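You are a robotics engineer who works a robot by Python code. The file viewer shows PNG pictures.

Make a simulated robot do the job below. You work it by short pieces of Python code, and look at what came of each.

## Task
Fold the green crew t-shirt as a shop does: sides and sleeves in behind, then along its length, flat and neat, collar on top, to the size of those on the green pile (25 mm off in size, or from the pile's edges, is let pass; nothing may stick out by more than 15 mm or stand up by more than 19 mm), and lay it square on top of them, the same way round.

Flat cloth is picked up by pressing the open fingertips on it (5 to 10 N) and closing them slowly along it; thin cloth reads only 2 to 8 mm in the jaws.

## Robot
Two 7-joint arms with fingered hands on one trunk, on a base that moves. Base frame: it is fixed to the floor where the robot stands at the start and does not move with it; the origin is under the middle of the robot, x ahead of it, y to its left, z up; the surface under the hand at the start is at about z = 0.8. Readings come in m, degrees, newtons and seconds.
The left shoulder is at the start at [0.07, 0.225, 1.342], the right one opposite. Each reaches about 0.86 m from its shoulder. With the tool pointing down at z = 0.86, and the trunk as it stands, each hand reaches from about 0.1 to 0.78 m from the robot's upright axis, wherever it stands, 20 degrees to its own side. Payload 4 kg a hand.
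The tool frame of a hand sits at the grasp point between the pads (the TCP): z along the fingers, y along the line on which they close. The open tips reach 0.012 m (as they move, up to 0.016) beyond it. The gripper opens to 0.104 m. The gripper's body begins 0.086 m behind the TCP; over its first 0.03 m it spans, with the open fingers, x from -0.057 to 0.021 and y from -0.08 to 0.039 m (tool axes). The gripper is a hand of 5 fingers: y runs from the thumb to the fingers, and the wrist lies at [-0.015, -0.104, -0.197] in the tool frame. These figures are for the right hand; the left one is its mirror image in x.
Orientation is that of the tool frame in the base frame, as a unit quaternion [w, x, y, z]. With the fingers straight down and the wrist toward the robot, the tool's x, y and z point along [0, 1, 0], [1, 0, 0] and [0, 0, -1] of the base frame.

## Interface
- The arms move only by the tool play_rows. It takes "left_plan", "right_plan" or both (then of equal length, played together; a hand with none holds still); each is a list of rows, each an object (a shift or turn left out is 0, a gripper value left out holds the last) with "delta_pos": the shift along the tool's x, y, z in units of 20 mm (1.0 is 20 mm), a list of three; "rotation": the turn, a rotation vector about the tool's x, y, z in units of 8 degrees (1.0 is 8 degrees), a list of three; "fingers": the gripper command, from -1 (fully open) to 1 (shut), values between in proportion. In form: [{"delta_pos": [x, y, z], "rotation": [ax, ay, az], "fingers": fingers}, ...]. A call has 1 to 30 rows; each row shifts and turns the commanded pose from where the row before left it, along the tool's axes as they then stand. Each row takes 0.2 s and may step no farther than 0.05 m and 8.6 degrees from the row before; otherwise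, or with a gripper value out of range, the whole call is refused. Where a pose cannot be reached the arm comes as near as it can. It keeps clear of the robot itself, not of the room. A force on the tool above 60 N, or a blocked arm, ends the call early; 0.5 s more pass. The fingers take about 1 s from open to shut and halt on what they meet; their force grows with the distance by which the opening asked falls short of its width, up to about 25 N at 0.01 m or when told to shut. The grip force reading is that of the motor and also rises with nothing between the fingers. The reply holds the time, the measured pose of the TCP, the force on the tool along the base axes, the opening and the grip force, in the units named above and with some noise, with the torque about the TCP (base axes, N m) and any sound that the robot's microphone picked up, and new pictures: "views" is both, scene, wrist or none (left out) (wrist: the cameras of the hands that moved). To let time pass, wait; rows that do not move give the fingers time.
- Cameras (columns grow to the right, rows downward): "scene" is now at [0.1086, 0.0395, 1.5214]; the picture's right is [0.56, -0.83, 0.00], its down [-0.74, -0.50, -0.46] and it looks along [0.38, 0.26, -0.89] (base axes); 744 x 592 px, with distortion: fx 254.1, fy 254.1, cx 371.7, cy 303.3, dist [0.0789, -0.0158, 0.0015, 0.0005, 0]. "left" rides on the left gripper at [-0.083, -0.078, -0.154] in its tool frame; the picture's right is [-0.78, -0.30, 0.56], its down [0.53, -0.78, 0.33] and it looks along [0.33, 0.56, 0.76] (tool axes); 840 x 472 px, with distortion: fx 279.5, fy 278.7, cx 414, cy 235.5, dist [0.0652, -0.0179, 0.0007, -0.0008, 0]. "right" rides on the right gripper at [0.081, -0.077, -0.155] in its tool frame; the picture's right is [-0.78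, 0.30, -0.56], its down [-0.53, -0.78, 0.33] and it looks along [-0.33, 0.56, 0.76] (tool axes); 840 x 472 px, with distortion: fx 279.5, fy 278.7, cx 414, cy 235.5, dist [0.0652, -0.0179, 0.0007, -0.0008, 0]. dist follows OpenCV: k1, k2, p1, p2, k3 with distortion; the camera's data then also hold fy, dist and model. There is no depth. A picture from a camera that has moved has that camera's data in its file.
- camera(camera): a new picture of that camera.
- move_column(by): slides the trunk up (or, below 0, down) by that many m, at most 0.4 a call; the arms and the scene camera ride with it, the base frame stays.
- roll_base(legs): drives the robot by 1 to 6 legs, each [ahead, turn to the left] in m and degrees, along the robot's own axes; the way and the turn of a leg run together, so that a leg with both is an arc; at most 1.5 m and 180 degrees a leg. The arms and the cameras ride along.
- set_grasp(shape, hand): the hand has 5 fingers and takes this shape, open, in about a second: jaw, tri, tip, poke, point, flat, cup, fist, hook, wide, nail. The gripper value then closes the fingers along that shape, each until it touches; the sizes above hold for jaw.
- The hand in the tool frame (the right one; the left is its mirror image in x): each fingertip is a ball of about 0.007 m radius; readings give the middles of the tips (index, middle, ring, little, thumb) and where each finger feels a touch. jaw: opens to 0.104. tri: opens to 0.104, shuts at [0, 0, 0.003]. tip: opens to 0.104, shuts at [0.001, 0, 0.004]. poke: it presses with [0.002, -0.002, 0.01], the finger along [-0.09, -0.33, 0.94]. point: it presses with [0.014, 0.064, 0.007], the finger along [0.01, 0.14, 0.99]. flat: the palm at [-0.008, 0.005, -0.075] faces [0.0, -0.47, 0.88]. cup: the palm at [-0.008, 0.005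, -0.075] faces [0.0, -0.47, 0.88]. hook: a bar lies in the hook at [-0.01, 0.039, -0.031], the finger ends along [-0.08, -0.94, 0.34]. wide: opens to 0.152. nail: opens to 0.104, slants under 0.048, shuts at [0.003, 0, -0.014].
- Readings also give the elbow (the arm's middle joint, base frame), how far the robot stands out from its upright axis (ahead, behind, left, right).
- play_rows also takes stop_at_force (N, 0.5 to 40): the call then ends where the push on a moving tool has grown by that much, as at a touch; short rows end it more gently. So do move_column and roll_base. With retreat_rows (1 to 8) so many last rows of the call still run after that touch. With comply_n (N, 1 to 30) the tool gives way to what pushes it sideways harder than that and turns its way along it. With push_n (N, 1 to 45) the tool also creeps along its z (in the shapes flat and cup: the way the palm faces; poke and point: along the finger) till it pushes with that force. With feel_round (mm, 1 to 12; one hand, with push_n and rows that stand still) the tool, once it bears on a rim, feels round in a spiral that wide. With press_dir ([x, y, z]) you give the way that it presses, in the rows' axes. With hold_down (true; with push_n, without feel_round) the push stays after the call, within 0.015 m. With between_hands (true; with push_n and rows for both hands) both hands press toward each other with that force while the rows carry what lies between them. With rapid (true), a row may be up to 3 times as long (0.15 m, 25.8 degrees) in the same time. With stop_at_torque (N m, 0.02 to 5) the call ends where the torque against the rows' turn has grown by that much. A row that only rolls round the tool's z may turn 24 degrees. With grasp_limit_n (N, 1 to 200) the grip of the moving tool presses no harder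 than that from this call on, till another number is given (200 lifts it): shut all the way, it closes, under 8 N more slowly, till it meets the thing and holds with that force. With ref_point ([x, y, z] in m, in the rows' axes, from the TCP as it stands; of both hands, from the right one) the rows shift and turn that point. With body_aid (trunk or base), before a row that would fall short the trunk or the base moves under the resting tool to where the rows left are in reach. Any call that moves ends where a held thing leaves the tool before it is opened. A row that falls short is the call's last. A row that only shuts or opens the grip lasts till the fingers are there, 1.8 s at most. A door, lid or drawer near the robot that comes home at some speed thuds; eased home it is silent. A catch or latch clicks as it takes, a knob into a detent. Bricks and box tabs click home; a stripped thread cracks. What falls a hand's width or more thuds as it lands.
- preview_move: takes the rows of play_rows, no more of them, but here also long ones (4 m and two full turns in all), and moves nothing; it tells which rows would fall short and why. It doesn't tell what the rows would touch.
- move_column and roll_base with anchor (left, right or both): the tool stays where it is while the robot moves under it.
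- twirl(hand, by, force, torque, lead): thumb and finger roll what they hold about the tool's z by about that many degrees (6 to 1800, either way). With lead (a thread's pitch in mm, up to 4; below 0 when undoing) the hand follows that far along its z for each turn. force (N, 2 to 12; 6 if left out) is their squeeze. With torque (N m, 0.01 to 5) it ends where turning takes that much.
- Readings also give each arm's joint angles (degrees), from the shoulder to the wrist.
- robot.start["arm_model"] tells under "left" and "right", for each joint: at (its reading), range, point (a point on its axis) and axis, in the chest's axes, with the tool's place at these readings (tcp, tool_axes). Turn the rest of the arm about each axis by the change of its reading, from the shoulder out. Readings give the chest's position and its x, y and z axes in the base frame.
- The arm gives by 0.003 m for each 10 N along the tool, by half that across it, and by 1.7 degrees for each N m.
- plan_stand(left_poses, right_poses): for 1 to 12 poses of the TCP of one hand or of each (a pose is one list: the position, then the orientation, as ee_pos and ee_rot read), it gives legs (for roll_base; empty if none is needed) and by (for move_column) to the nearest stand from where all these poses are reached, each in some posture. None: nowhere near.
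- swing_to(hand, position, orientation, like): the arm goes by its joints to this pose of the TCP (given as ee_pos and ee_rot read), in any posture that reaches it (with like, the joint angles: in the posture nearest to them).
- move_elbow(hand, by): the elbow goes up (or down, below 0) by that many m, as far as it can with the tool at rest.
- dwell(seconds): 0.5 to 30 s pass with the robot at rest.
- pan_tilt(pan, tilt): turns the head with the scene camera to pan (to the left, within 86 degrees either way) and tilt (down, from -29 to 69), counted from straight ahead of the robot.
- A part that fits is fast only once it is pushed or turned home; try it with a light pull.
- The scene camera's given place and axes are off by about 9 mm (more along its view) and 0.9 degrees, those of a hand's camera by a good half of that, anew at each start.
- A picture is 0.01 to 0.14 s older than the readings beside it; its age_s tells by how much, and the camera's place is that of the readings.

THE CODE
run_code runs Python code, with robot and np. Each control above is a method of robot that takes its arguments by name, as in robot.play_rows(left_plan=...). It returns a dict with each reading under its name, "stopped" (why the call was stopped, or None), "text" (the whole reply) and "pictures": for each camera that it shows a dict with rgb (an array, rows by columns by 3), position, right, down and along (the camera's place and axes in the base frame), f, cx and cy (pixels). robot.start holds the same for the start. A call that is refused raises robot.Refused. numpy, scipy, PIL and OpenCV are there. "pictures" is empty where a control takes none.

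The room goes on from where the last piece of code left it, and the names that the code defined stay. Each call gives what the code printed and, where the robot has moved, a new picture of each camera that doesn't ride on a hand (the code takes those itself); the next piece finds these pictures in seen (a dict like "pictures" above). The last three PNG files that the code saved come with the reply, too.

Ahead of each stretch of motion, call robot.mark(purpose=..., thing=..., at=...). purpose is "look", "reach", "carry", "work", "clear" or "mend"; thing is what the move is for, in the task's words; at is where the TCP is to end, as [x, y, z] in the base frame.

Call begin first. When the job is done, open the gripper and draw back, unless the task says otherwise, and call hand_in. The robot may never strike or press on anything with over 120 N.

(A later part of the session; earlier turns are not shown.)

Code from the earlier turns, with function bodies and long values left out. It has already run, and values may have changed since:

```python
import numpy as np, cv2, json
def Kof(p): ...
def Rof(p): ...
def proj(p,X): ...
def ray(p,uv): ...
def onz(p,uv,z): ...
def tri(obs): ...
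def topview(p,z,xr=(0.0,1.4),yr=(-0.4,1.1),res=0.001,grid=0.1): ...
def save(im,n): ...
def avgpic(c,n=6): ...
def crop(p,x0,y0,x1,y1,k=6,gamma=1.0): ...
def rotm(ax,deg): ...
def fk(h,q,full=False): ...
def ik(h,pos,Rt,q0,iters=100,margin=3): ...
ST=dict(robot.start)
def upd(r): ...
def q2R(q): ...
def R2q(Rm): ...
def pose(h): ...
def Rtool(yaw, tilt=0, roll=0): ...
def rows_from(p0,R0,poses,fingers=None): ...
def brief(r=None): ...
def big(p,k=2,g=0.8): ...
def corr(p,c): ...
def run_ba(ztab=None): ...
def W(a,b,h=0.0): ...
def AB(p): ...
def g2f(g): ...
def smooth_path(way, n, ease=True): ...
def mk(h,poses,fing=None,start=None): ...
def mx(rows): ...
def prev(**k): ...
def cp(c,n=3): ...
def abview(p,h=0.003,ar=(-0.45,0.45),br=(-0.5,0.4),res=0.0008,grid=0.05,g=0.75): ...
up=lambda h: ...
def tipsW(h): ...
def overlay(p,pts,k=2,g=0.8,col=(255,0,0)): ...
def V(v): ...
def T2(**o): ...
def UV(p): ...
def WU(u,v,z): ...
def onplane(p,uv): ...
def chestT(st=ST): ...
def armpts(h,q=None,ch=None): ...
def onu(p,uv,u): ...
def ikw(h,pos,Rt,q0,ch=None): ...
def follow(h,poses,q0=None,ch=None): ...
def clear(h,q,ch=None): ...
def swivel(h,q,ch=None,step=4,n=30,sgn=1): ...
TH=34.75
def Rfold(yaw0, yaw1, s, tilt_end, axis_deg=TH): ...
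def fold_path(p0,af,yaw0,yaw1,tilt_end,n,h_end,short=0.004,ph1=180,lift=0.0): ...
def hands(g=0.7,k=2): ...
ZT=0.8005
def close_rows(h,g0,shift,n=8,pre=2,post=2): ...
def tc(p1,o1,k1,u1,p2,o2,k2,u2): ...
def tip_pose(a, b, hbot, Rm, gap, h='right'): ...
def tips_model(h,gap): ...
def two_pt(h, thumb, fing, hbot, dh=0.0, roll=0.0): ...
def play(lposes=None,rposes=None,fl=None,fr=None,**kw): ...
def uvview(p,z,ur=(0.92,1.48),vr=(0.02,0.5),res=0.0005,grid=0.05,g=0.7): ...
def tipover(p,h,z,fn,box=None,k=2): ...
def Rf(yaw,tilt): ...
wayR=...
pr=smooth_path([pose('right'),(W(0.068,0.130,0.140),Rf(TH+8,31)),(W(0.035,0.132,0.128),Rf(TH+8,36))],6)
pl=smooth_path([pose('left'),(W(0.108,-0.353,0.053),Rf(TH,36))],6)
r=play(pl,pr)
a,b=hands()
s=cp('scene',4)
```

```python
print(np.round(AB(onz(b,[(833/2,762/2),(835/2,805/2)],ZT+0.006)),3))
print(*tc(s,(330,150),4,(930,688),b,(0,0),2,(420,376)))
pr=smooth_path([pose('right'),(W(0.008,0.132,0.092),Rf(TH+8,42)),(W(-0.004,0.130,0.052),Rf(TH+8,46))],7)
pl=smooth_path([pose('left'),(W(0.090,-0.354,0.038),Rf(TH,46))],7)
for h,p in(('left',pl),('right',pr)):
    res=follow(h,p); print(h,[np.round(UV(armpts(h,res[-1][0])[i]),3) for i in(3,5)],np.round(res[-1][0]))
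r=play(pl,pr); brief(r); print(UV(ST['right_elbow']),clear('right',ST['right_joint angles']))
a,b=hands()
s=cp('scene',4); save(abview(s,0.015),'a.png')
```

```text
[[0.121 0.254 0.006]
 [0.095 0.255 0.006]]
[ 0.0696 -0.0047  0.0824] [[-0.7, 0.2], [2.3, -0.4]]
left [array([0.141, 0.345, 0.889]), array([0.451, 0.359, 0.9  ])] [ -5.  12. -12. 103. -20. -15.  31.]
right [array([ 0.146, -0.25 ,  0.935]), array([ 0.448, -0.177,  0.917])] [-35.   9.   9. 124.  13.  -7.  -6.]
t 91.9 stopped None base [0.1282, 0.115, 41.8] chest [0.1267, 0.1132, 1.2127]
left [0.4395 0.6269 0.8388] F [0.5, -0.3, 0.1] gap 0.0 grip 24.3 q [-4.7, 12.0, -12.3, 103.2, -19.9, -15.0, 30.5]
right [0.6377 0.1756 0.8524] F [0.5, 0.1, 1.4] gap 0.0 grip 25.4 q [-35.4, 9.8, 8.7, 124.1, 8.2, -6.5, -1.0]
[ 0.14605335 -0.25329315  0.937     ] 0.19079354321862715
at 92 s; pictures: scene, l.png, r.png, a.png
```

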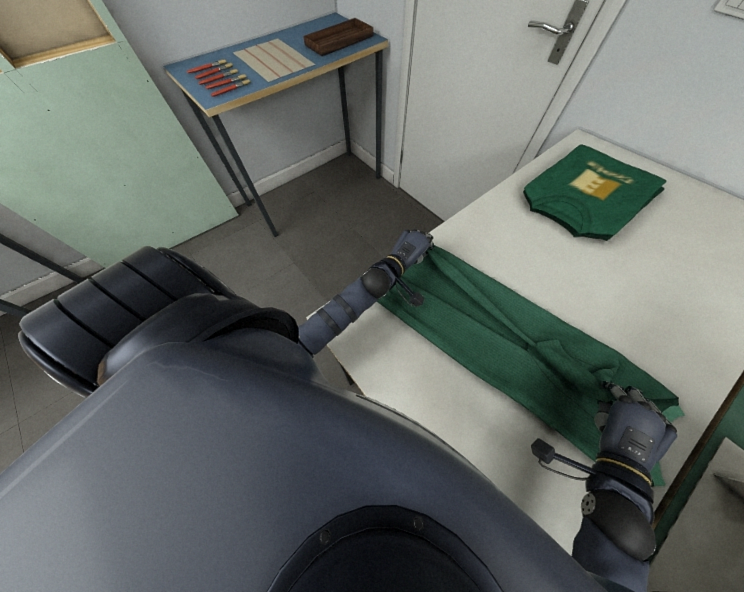

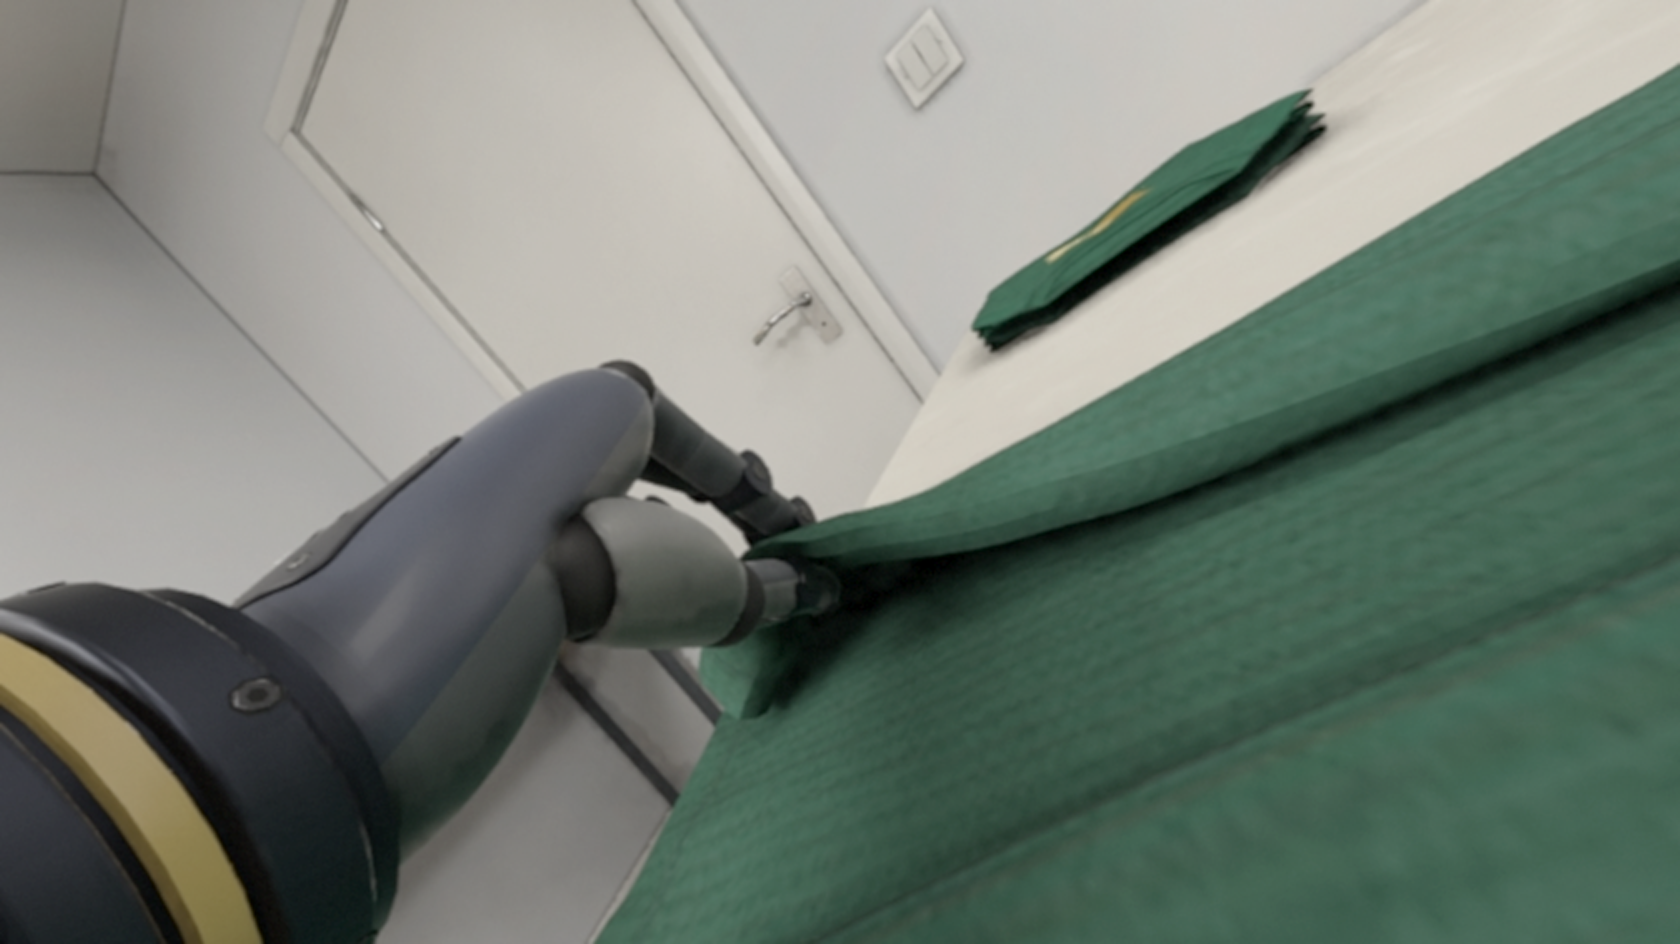

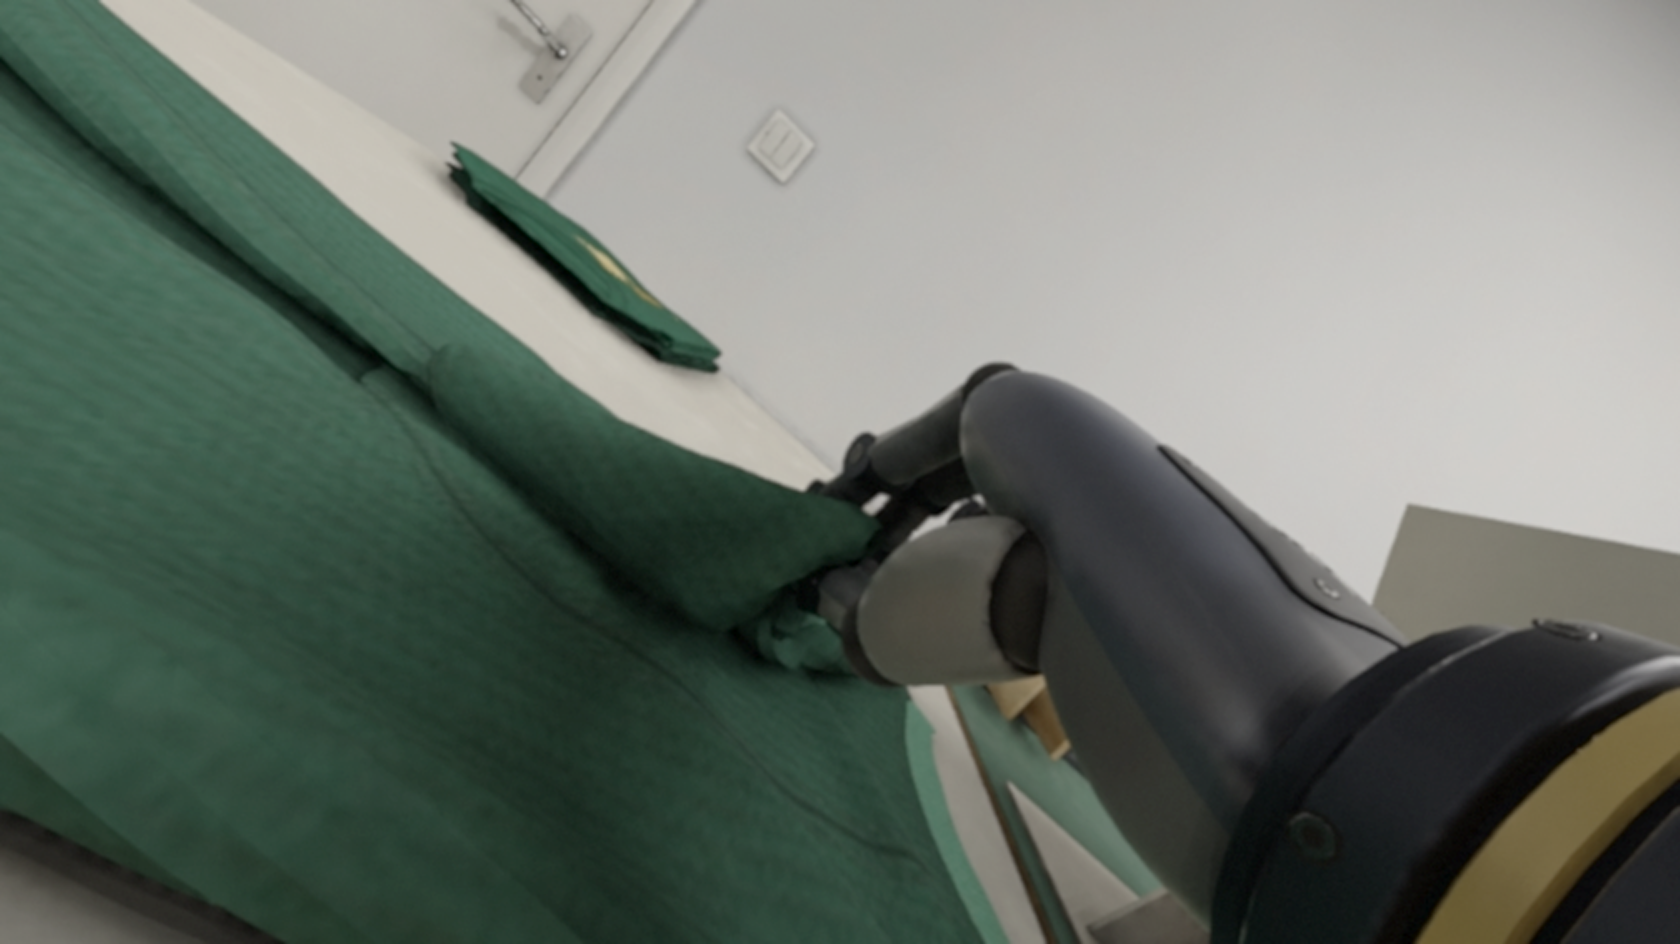

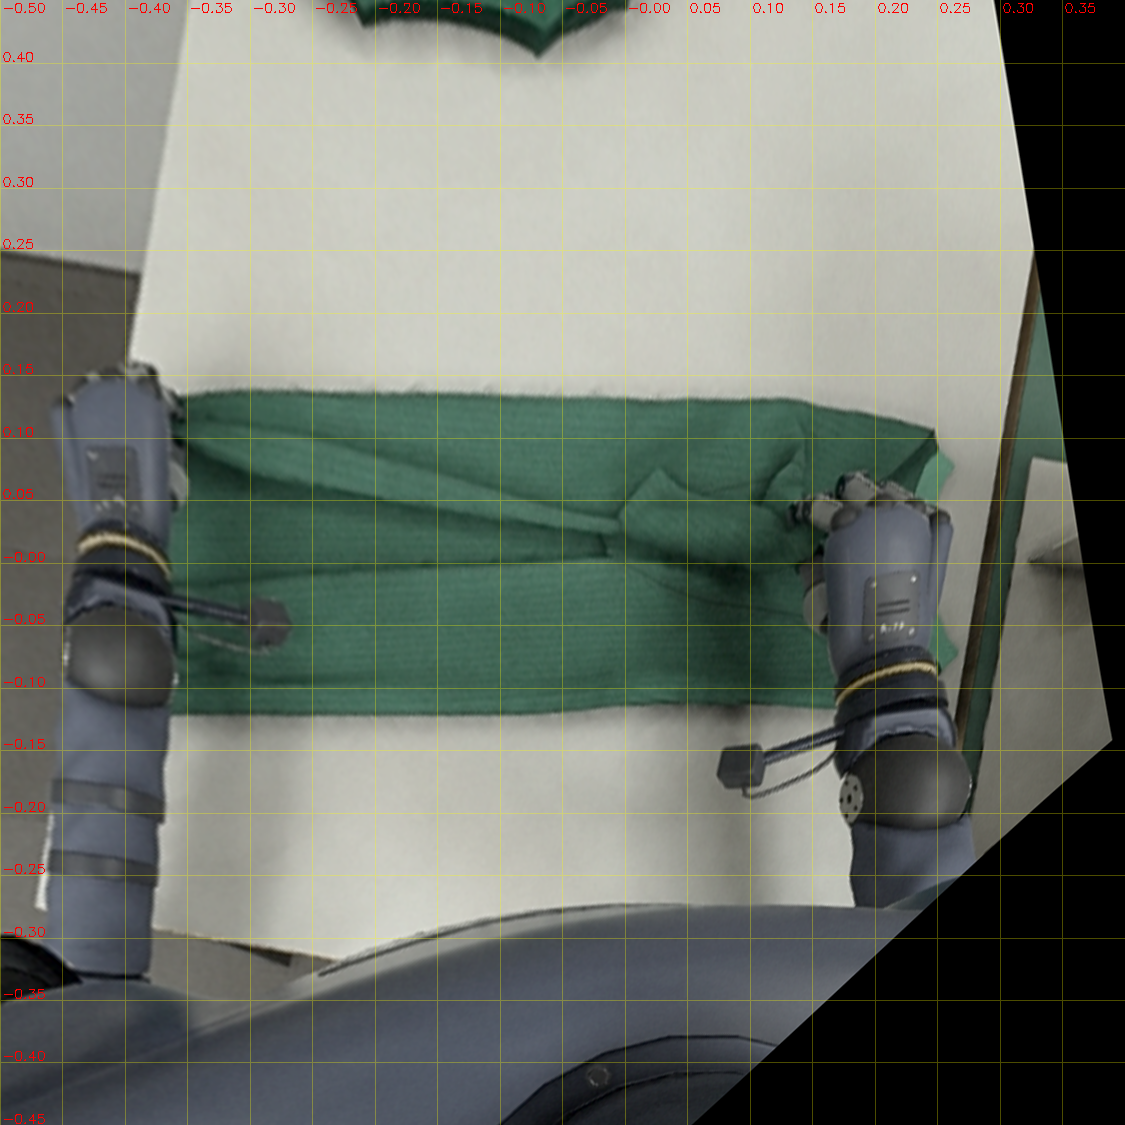

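```python
pr=smooth_path([pose('right'),(W(0.03,0.14,0.085),Rf(TH+8,40)),(W(0.075,0.15,0.105),Rf(TH+8,34))],8)
pl=smooth_path([pose('left'),(W(0.093,-0.349,0.042),Rf(TH,44))],8)
r=play(pl,pr); brief(r); print(UV(ST['right_elbow']),clear('right',ST['right_joint angles']))
a,b=hands()
s=cp('scene',4); save(abview(s,0.015),'a.png')
```

```text
t 94.2 stopped None base [0.1282, 0.115, 41.8] chest [0.1268, 0.1133, 1.2127]
left [0.4451 0.6252 0.8425] F [-0.2, -0.5, -0.6] gap 0.0 grip 25.3 q [-3.2, 13.0, -13.9, 104.2, -18.2, -19.2, 30.4]
right [0.7152 0.2036 0.9058] F [-0.9, 0.9, -0.4] gap 0.0 grip 25.3 q [-14.9, 20.6, 10.6, 126.6, 15.2, -42.5, 4.4]
[ 0.27012046 -0.27851919  0.91      ] 0.14171715956539555
at 95 s; pictures: scene, l.png, r.png, a.png
```

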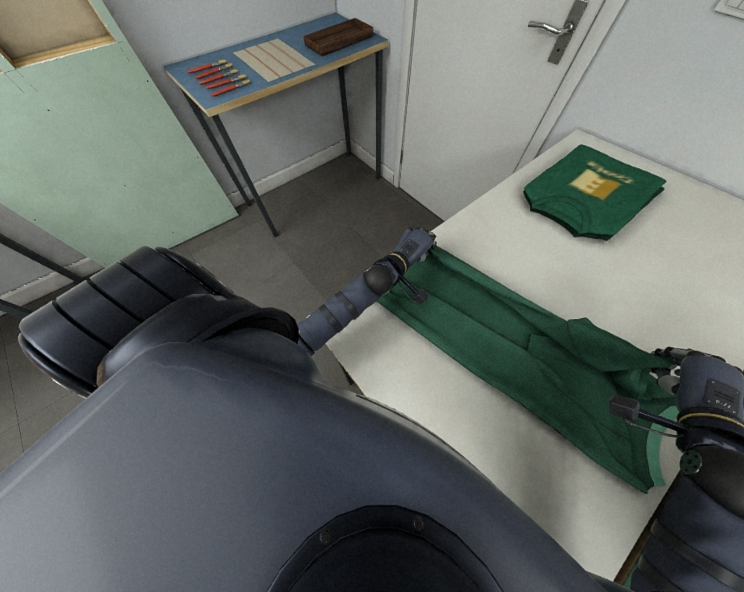

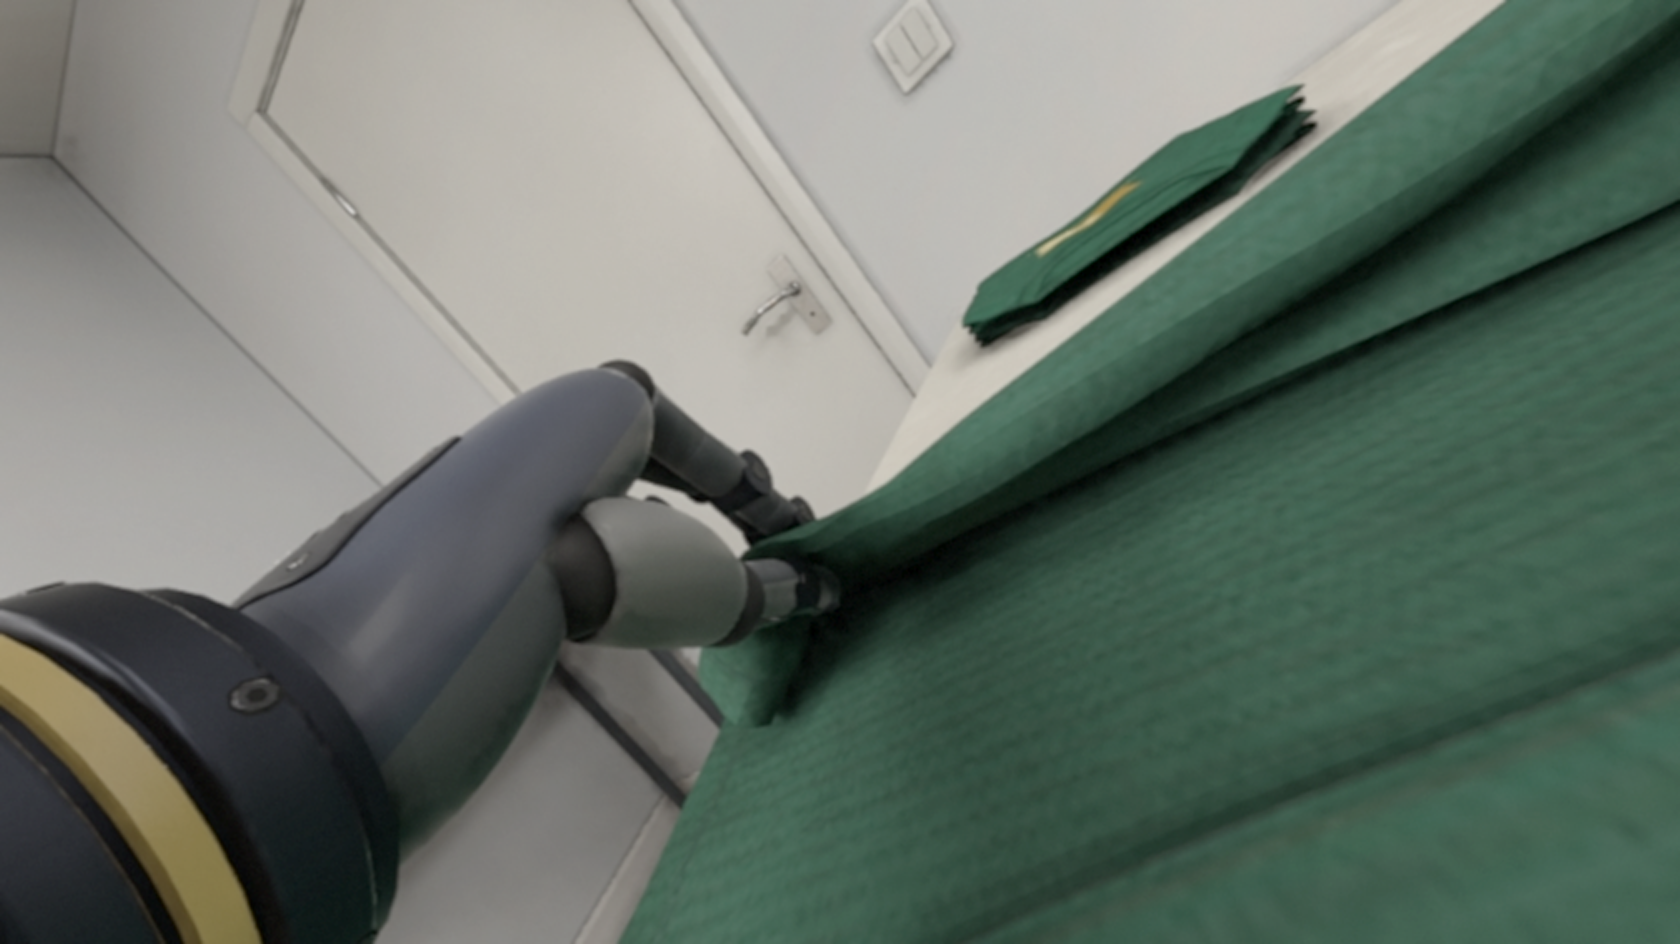

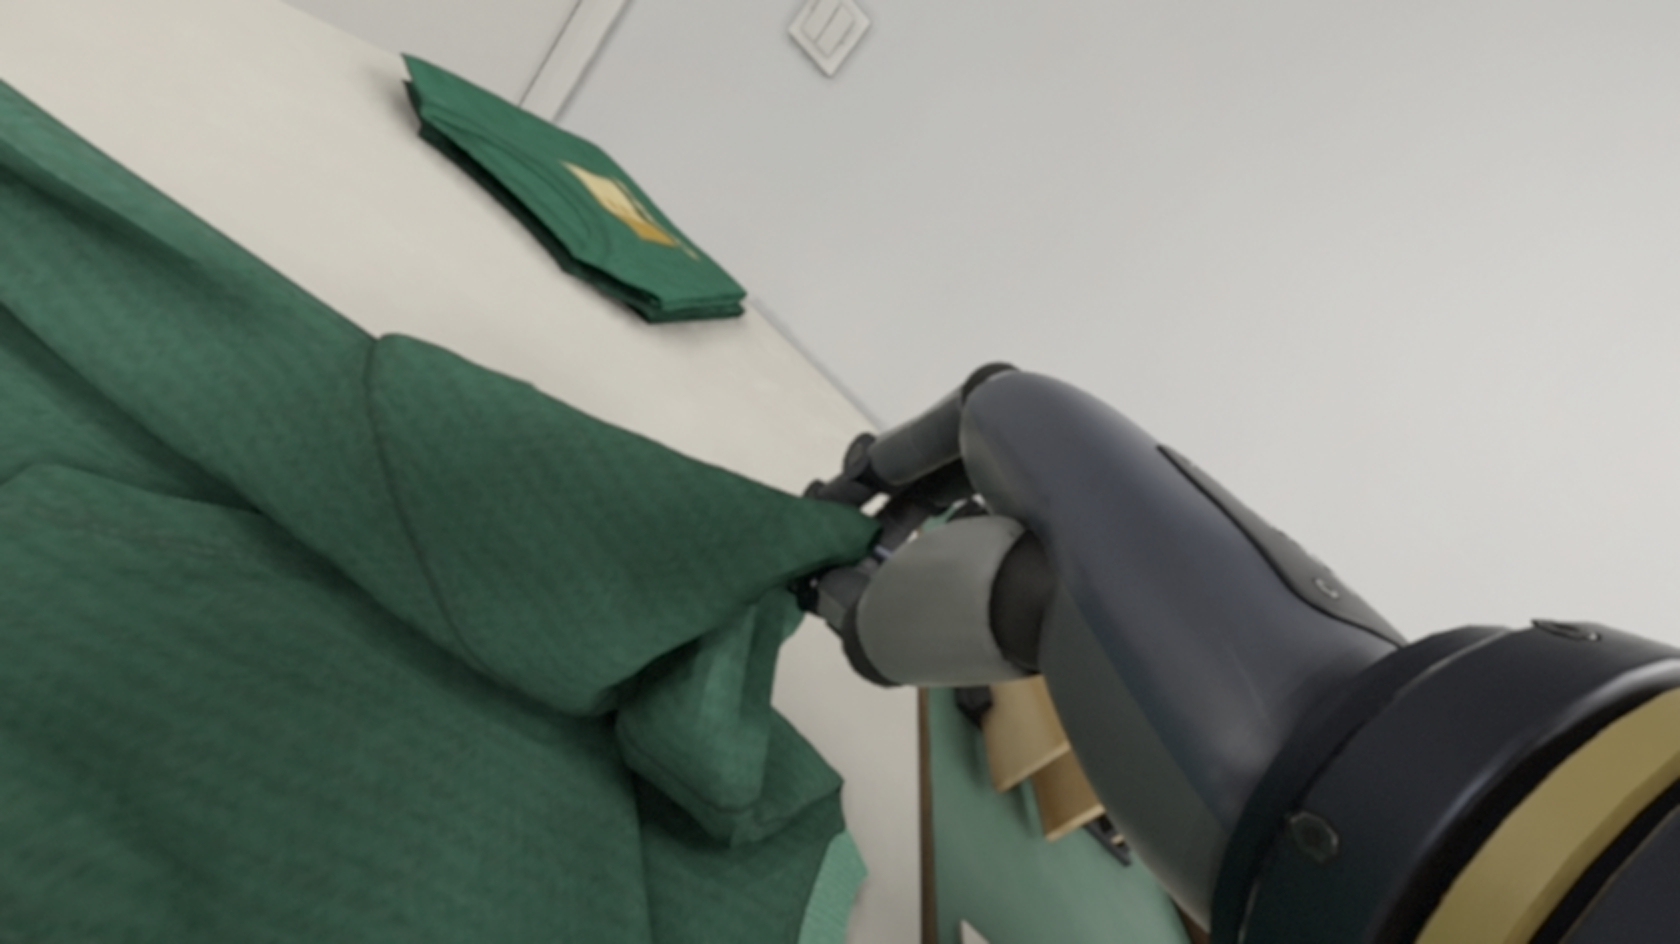

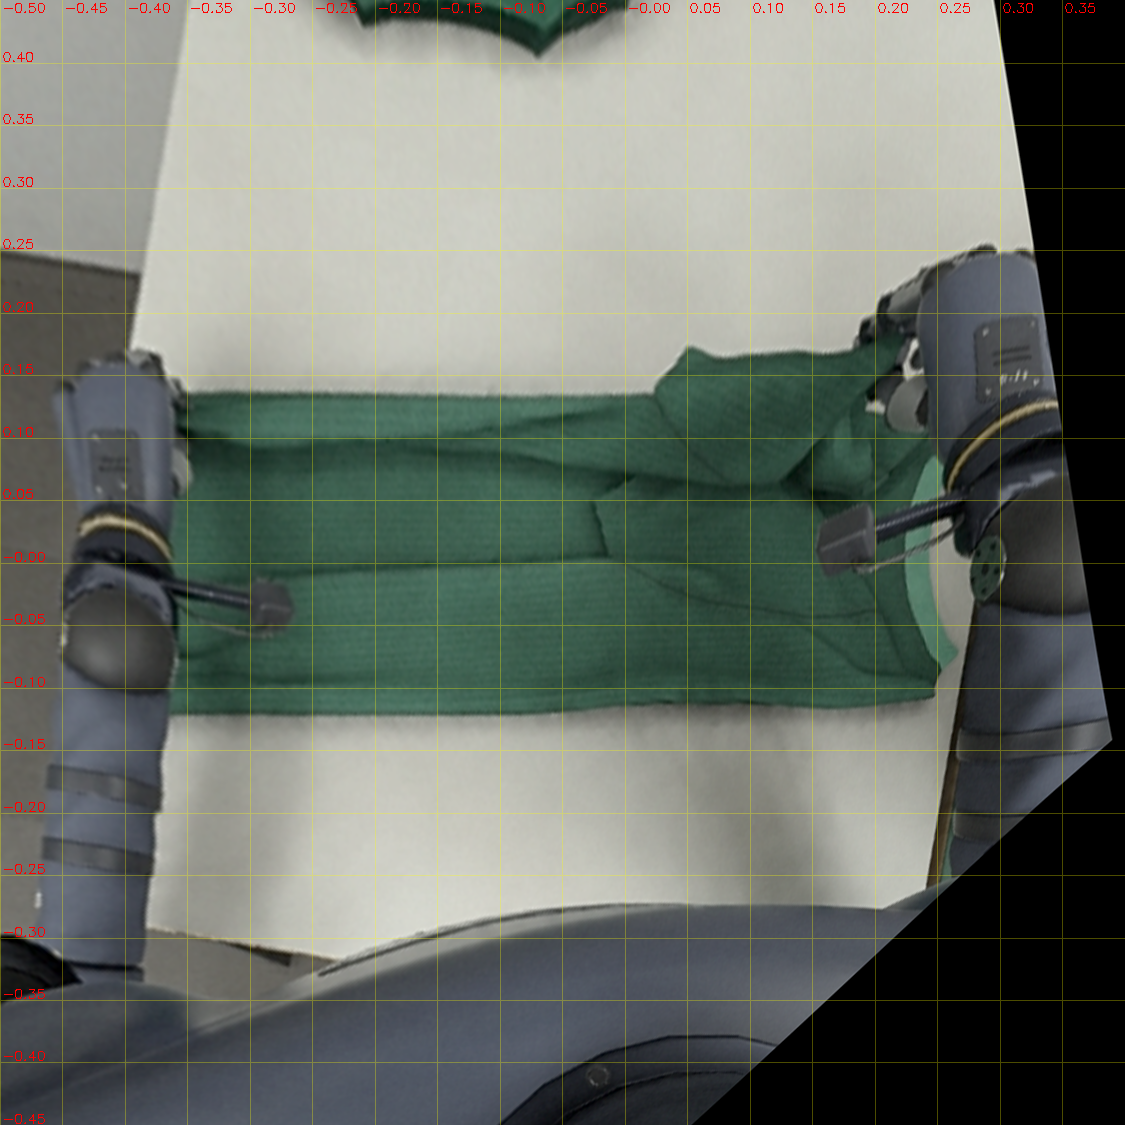

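```python
robot.mark(purpose='mend',thing='green crew t-shirt: lay the far shoulder fold wider',at=[float(x) for x in W(0.025,0.145,0.05)])
pr=smooth_path([pose('right'),(W(0.15,0.143,0.132),Rf(TH+8,24)),(W(0.235,0.14,0.10),Rf(TH+8,12))],10)
pl=smooth_path([pose('left'),(W(0.118,-0.349,0.053),Rf(TH,34))],10)
print(min(clear('right',q) for q,e in follow('right',pr)))
r=play(pl,pr); brief(r); print(UV(ST['right_elbow']),clear('right',ST['right_joint angles']))
a,b=hands()
s=cp('scene',4); save(abview(s,0.006),'a.png')
```

```text
0.1267661776615682
t 97.3 stopped None base [0.1282, 0.115, 41.8] chest [0.1268, 0.1133, 1.2125]
left [0.4658 0.6381 0.8534] F [-0.6, -1.4, -0.8] gap 0.0 grip 25.2 q [7.2, 19.1, -20.9, 104.4, -7.8, -36.7, 29.5]
right [0.8403 0.3041 0.9004] F [-1.0, -0.2, 0.7] gap 0.0 grip 24.1 q [27.7, 23.6, -4.1, 89.7, 21.3, -66.7, 2.2]
[ 0.48317765 -0.22736614  0.954     ] 0.1442402527659809
at 98 s; pictures: scene, l.png, r.png, a.png
```

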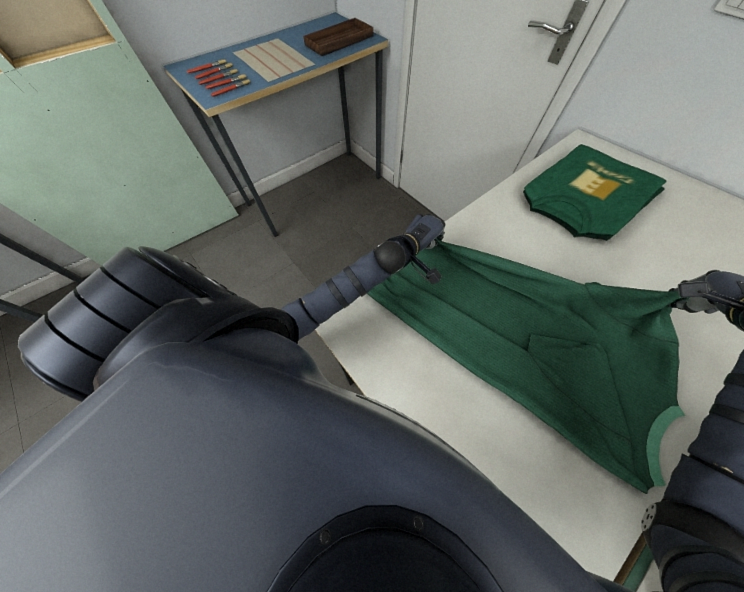

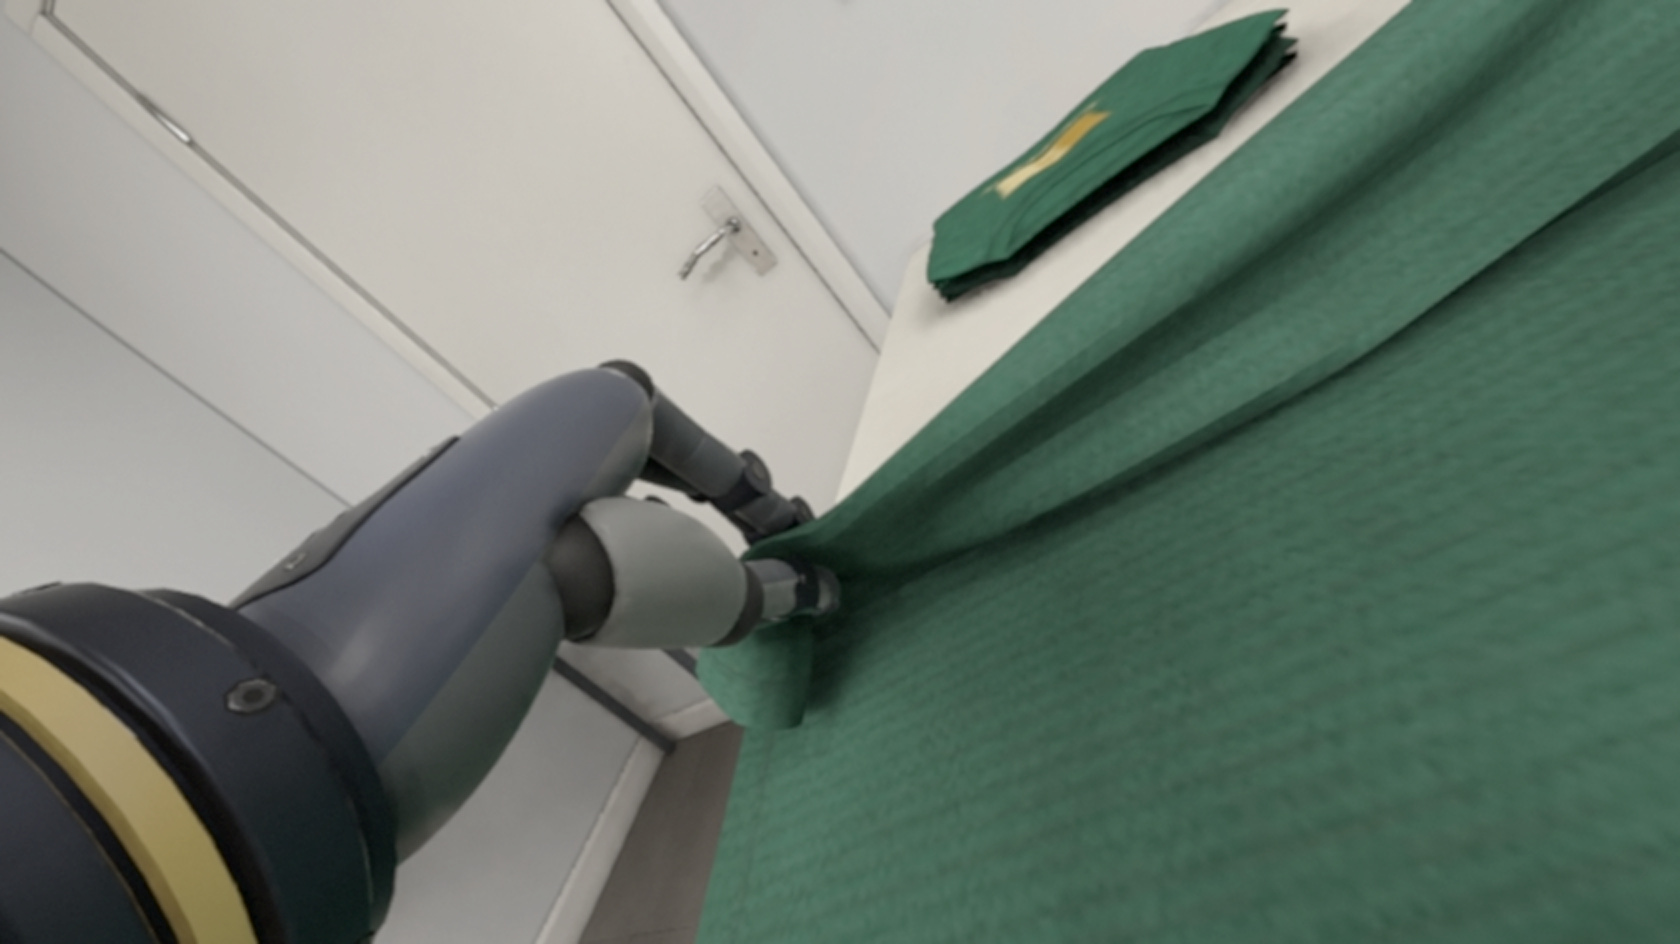

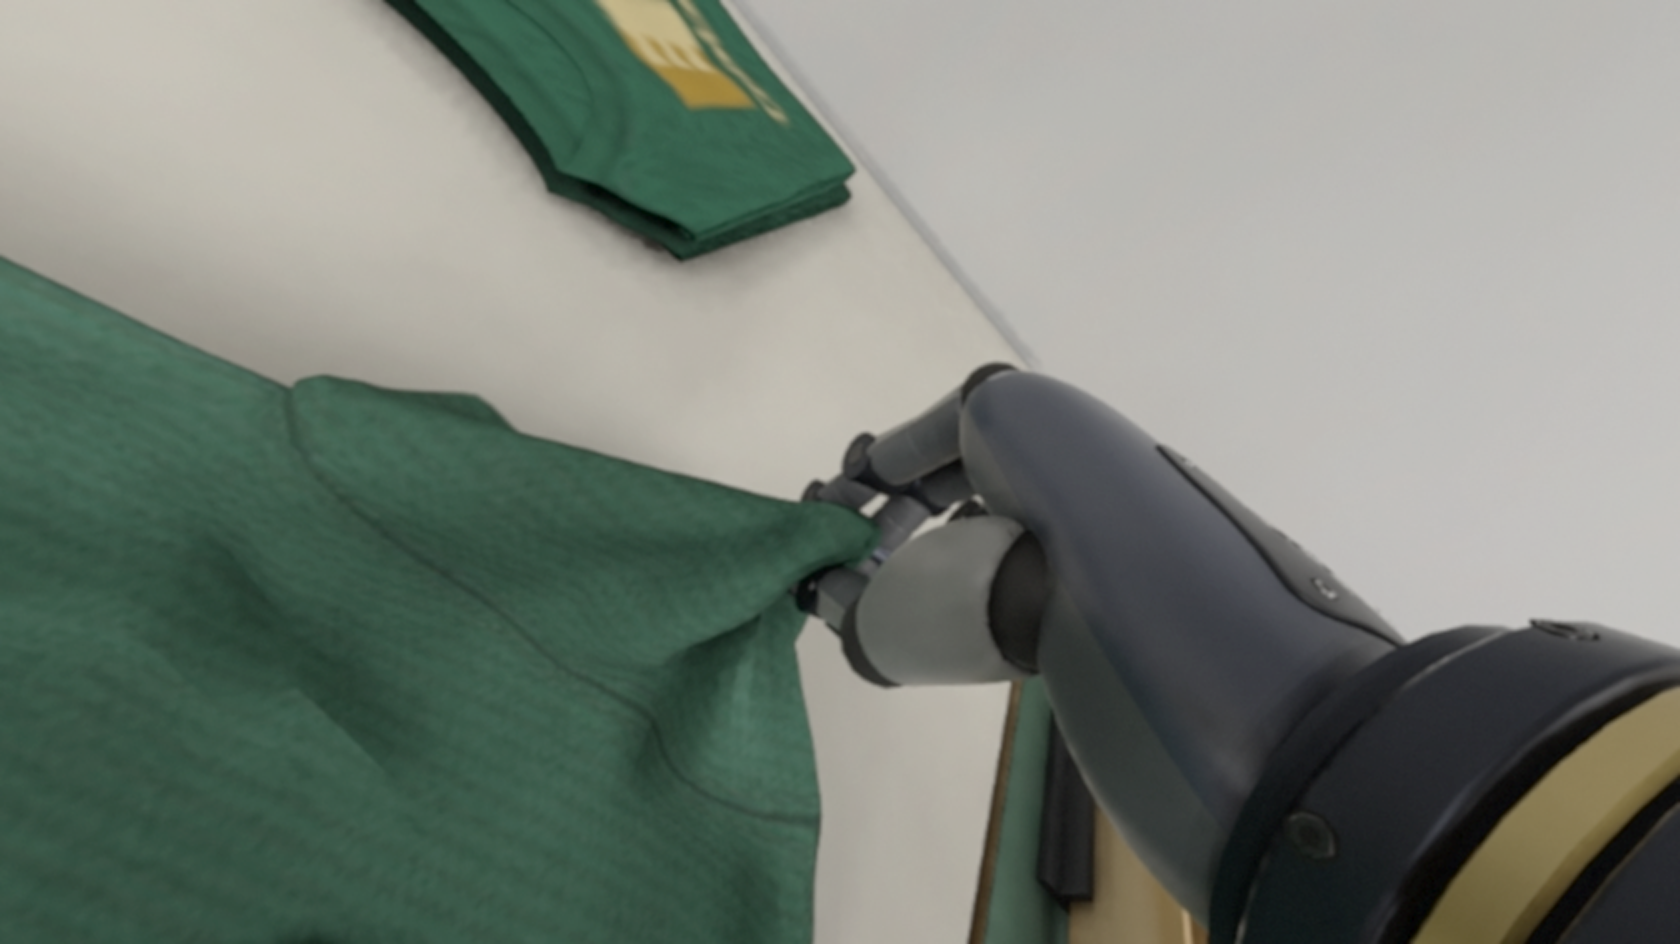

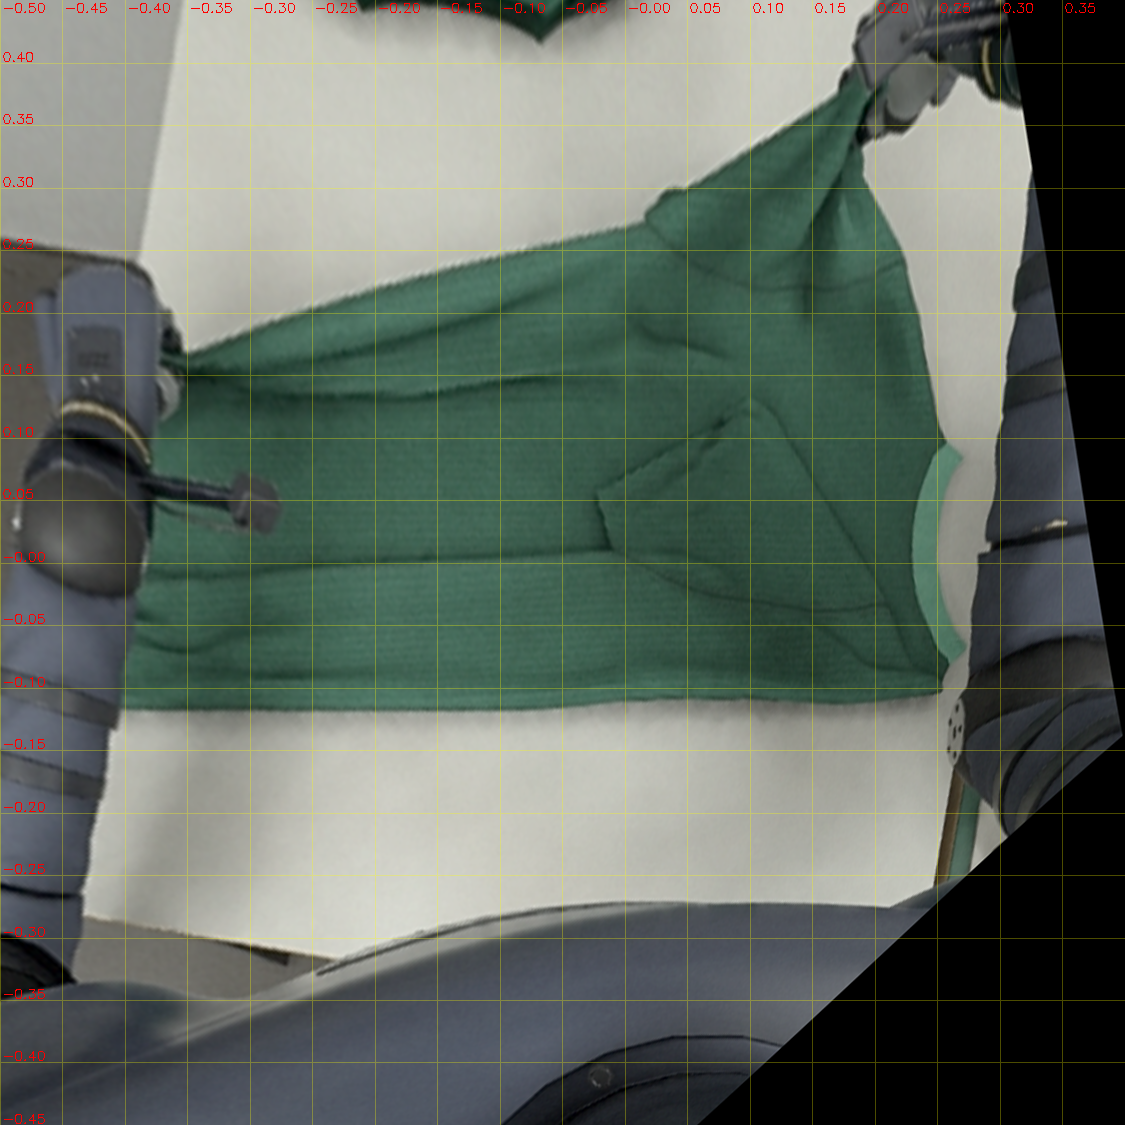

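```python
for h in ['left','right']:
    p,R=pose(h)
    print(h, np.round(AB(p),4), np.round(R,3).tolist())
```

```text
left [ 0.1179 -0.3484  0.0529] [[-0.569, 0.68, 0.463], [0.823, 0.468, 0.323], [0.003, 0.564, -0.826]]
right [0.2353 0.1395 0.0999] [[-0.676, 0.715, 0.178], [0.736, 0.667, 0.115], [-0.037, 0.209, -0.977]]
at 98 s; pictures: none, as the robot has not moved
```

```python
import dis
p=cp('scene',3)
save(abview(p,0.015),'ab.png')
save(big(p,2),'s.png')
hands()
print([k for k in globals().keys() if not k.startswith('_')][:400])
```

```text
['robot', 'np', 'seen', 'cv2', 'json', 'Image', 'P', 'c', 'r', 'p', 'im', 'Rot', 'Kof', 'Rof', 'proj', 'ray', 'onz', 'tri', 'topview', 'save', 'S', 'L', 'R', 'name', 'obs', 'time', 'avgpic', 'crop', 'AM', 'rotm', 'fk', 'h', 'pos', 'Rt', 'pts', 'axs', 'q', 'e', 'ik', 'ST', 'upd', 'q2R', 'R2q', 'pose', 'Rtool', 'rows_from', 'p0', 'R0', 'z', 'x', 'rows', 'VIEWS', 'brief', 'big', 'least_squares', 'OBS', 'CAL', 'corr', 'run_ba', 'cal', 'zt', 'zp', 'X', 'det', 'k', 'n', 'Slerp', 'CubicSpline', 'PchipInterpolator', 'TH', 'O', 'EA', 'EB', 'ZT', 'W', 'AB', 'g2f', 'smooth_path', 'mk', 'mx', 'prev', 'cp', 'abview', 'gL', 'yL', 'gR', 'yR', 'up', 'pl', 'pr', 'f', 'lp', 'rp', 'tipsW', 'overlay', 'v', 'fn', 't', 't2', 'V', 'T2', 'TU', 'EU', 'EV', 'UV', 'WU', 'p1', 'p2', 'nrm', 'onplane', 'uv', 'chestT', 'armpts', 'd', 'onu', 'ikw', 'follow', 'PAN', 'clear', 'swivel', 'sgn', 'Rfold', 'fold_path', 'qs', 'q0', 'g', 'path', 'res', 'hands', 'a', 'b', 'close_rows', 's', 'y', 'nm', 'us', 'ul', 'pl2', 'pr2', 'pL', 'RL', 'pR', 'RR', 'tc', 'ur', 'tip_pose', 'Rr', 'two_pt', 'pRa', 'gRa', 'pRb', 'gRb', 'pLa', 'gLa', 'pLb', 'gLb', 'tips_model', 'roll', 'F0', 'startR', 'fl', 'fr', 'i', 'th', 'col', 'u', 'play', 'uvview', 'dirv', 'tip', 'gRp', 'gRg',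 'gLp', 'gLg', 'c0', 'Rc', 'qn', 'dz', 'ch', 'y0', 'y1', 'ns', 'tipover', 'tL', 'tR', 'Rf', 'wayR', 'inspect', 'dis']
at 98 s; pictures: s.png, l.png, r.png
```

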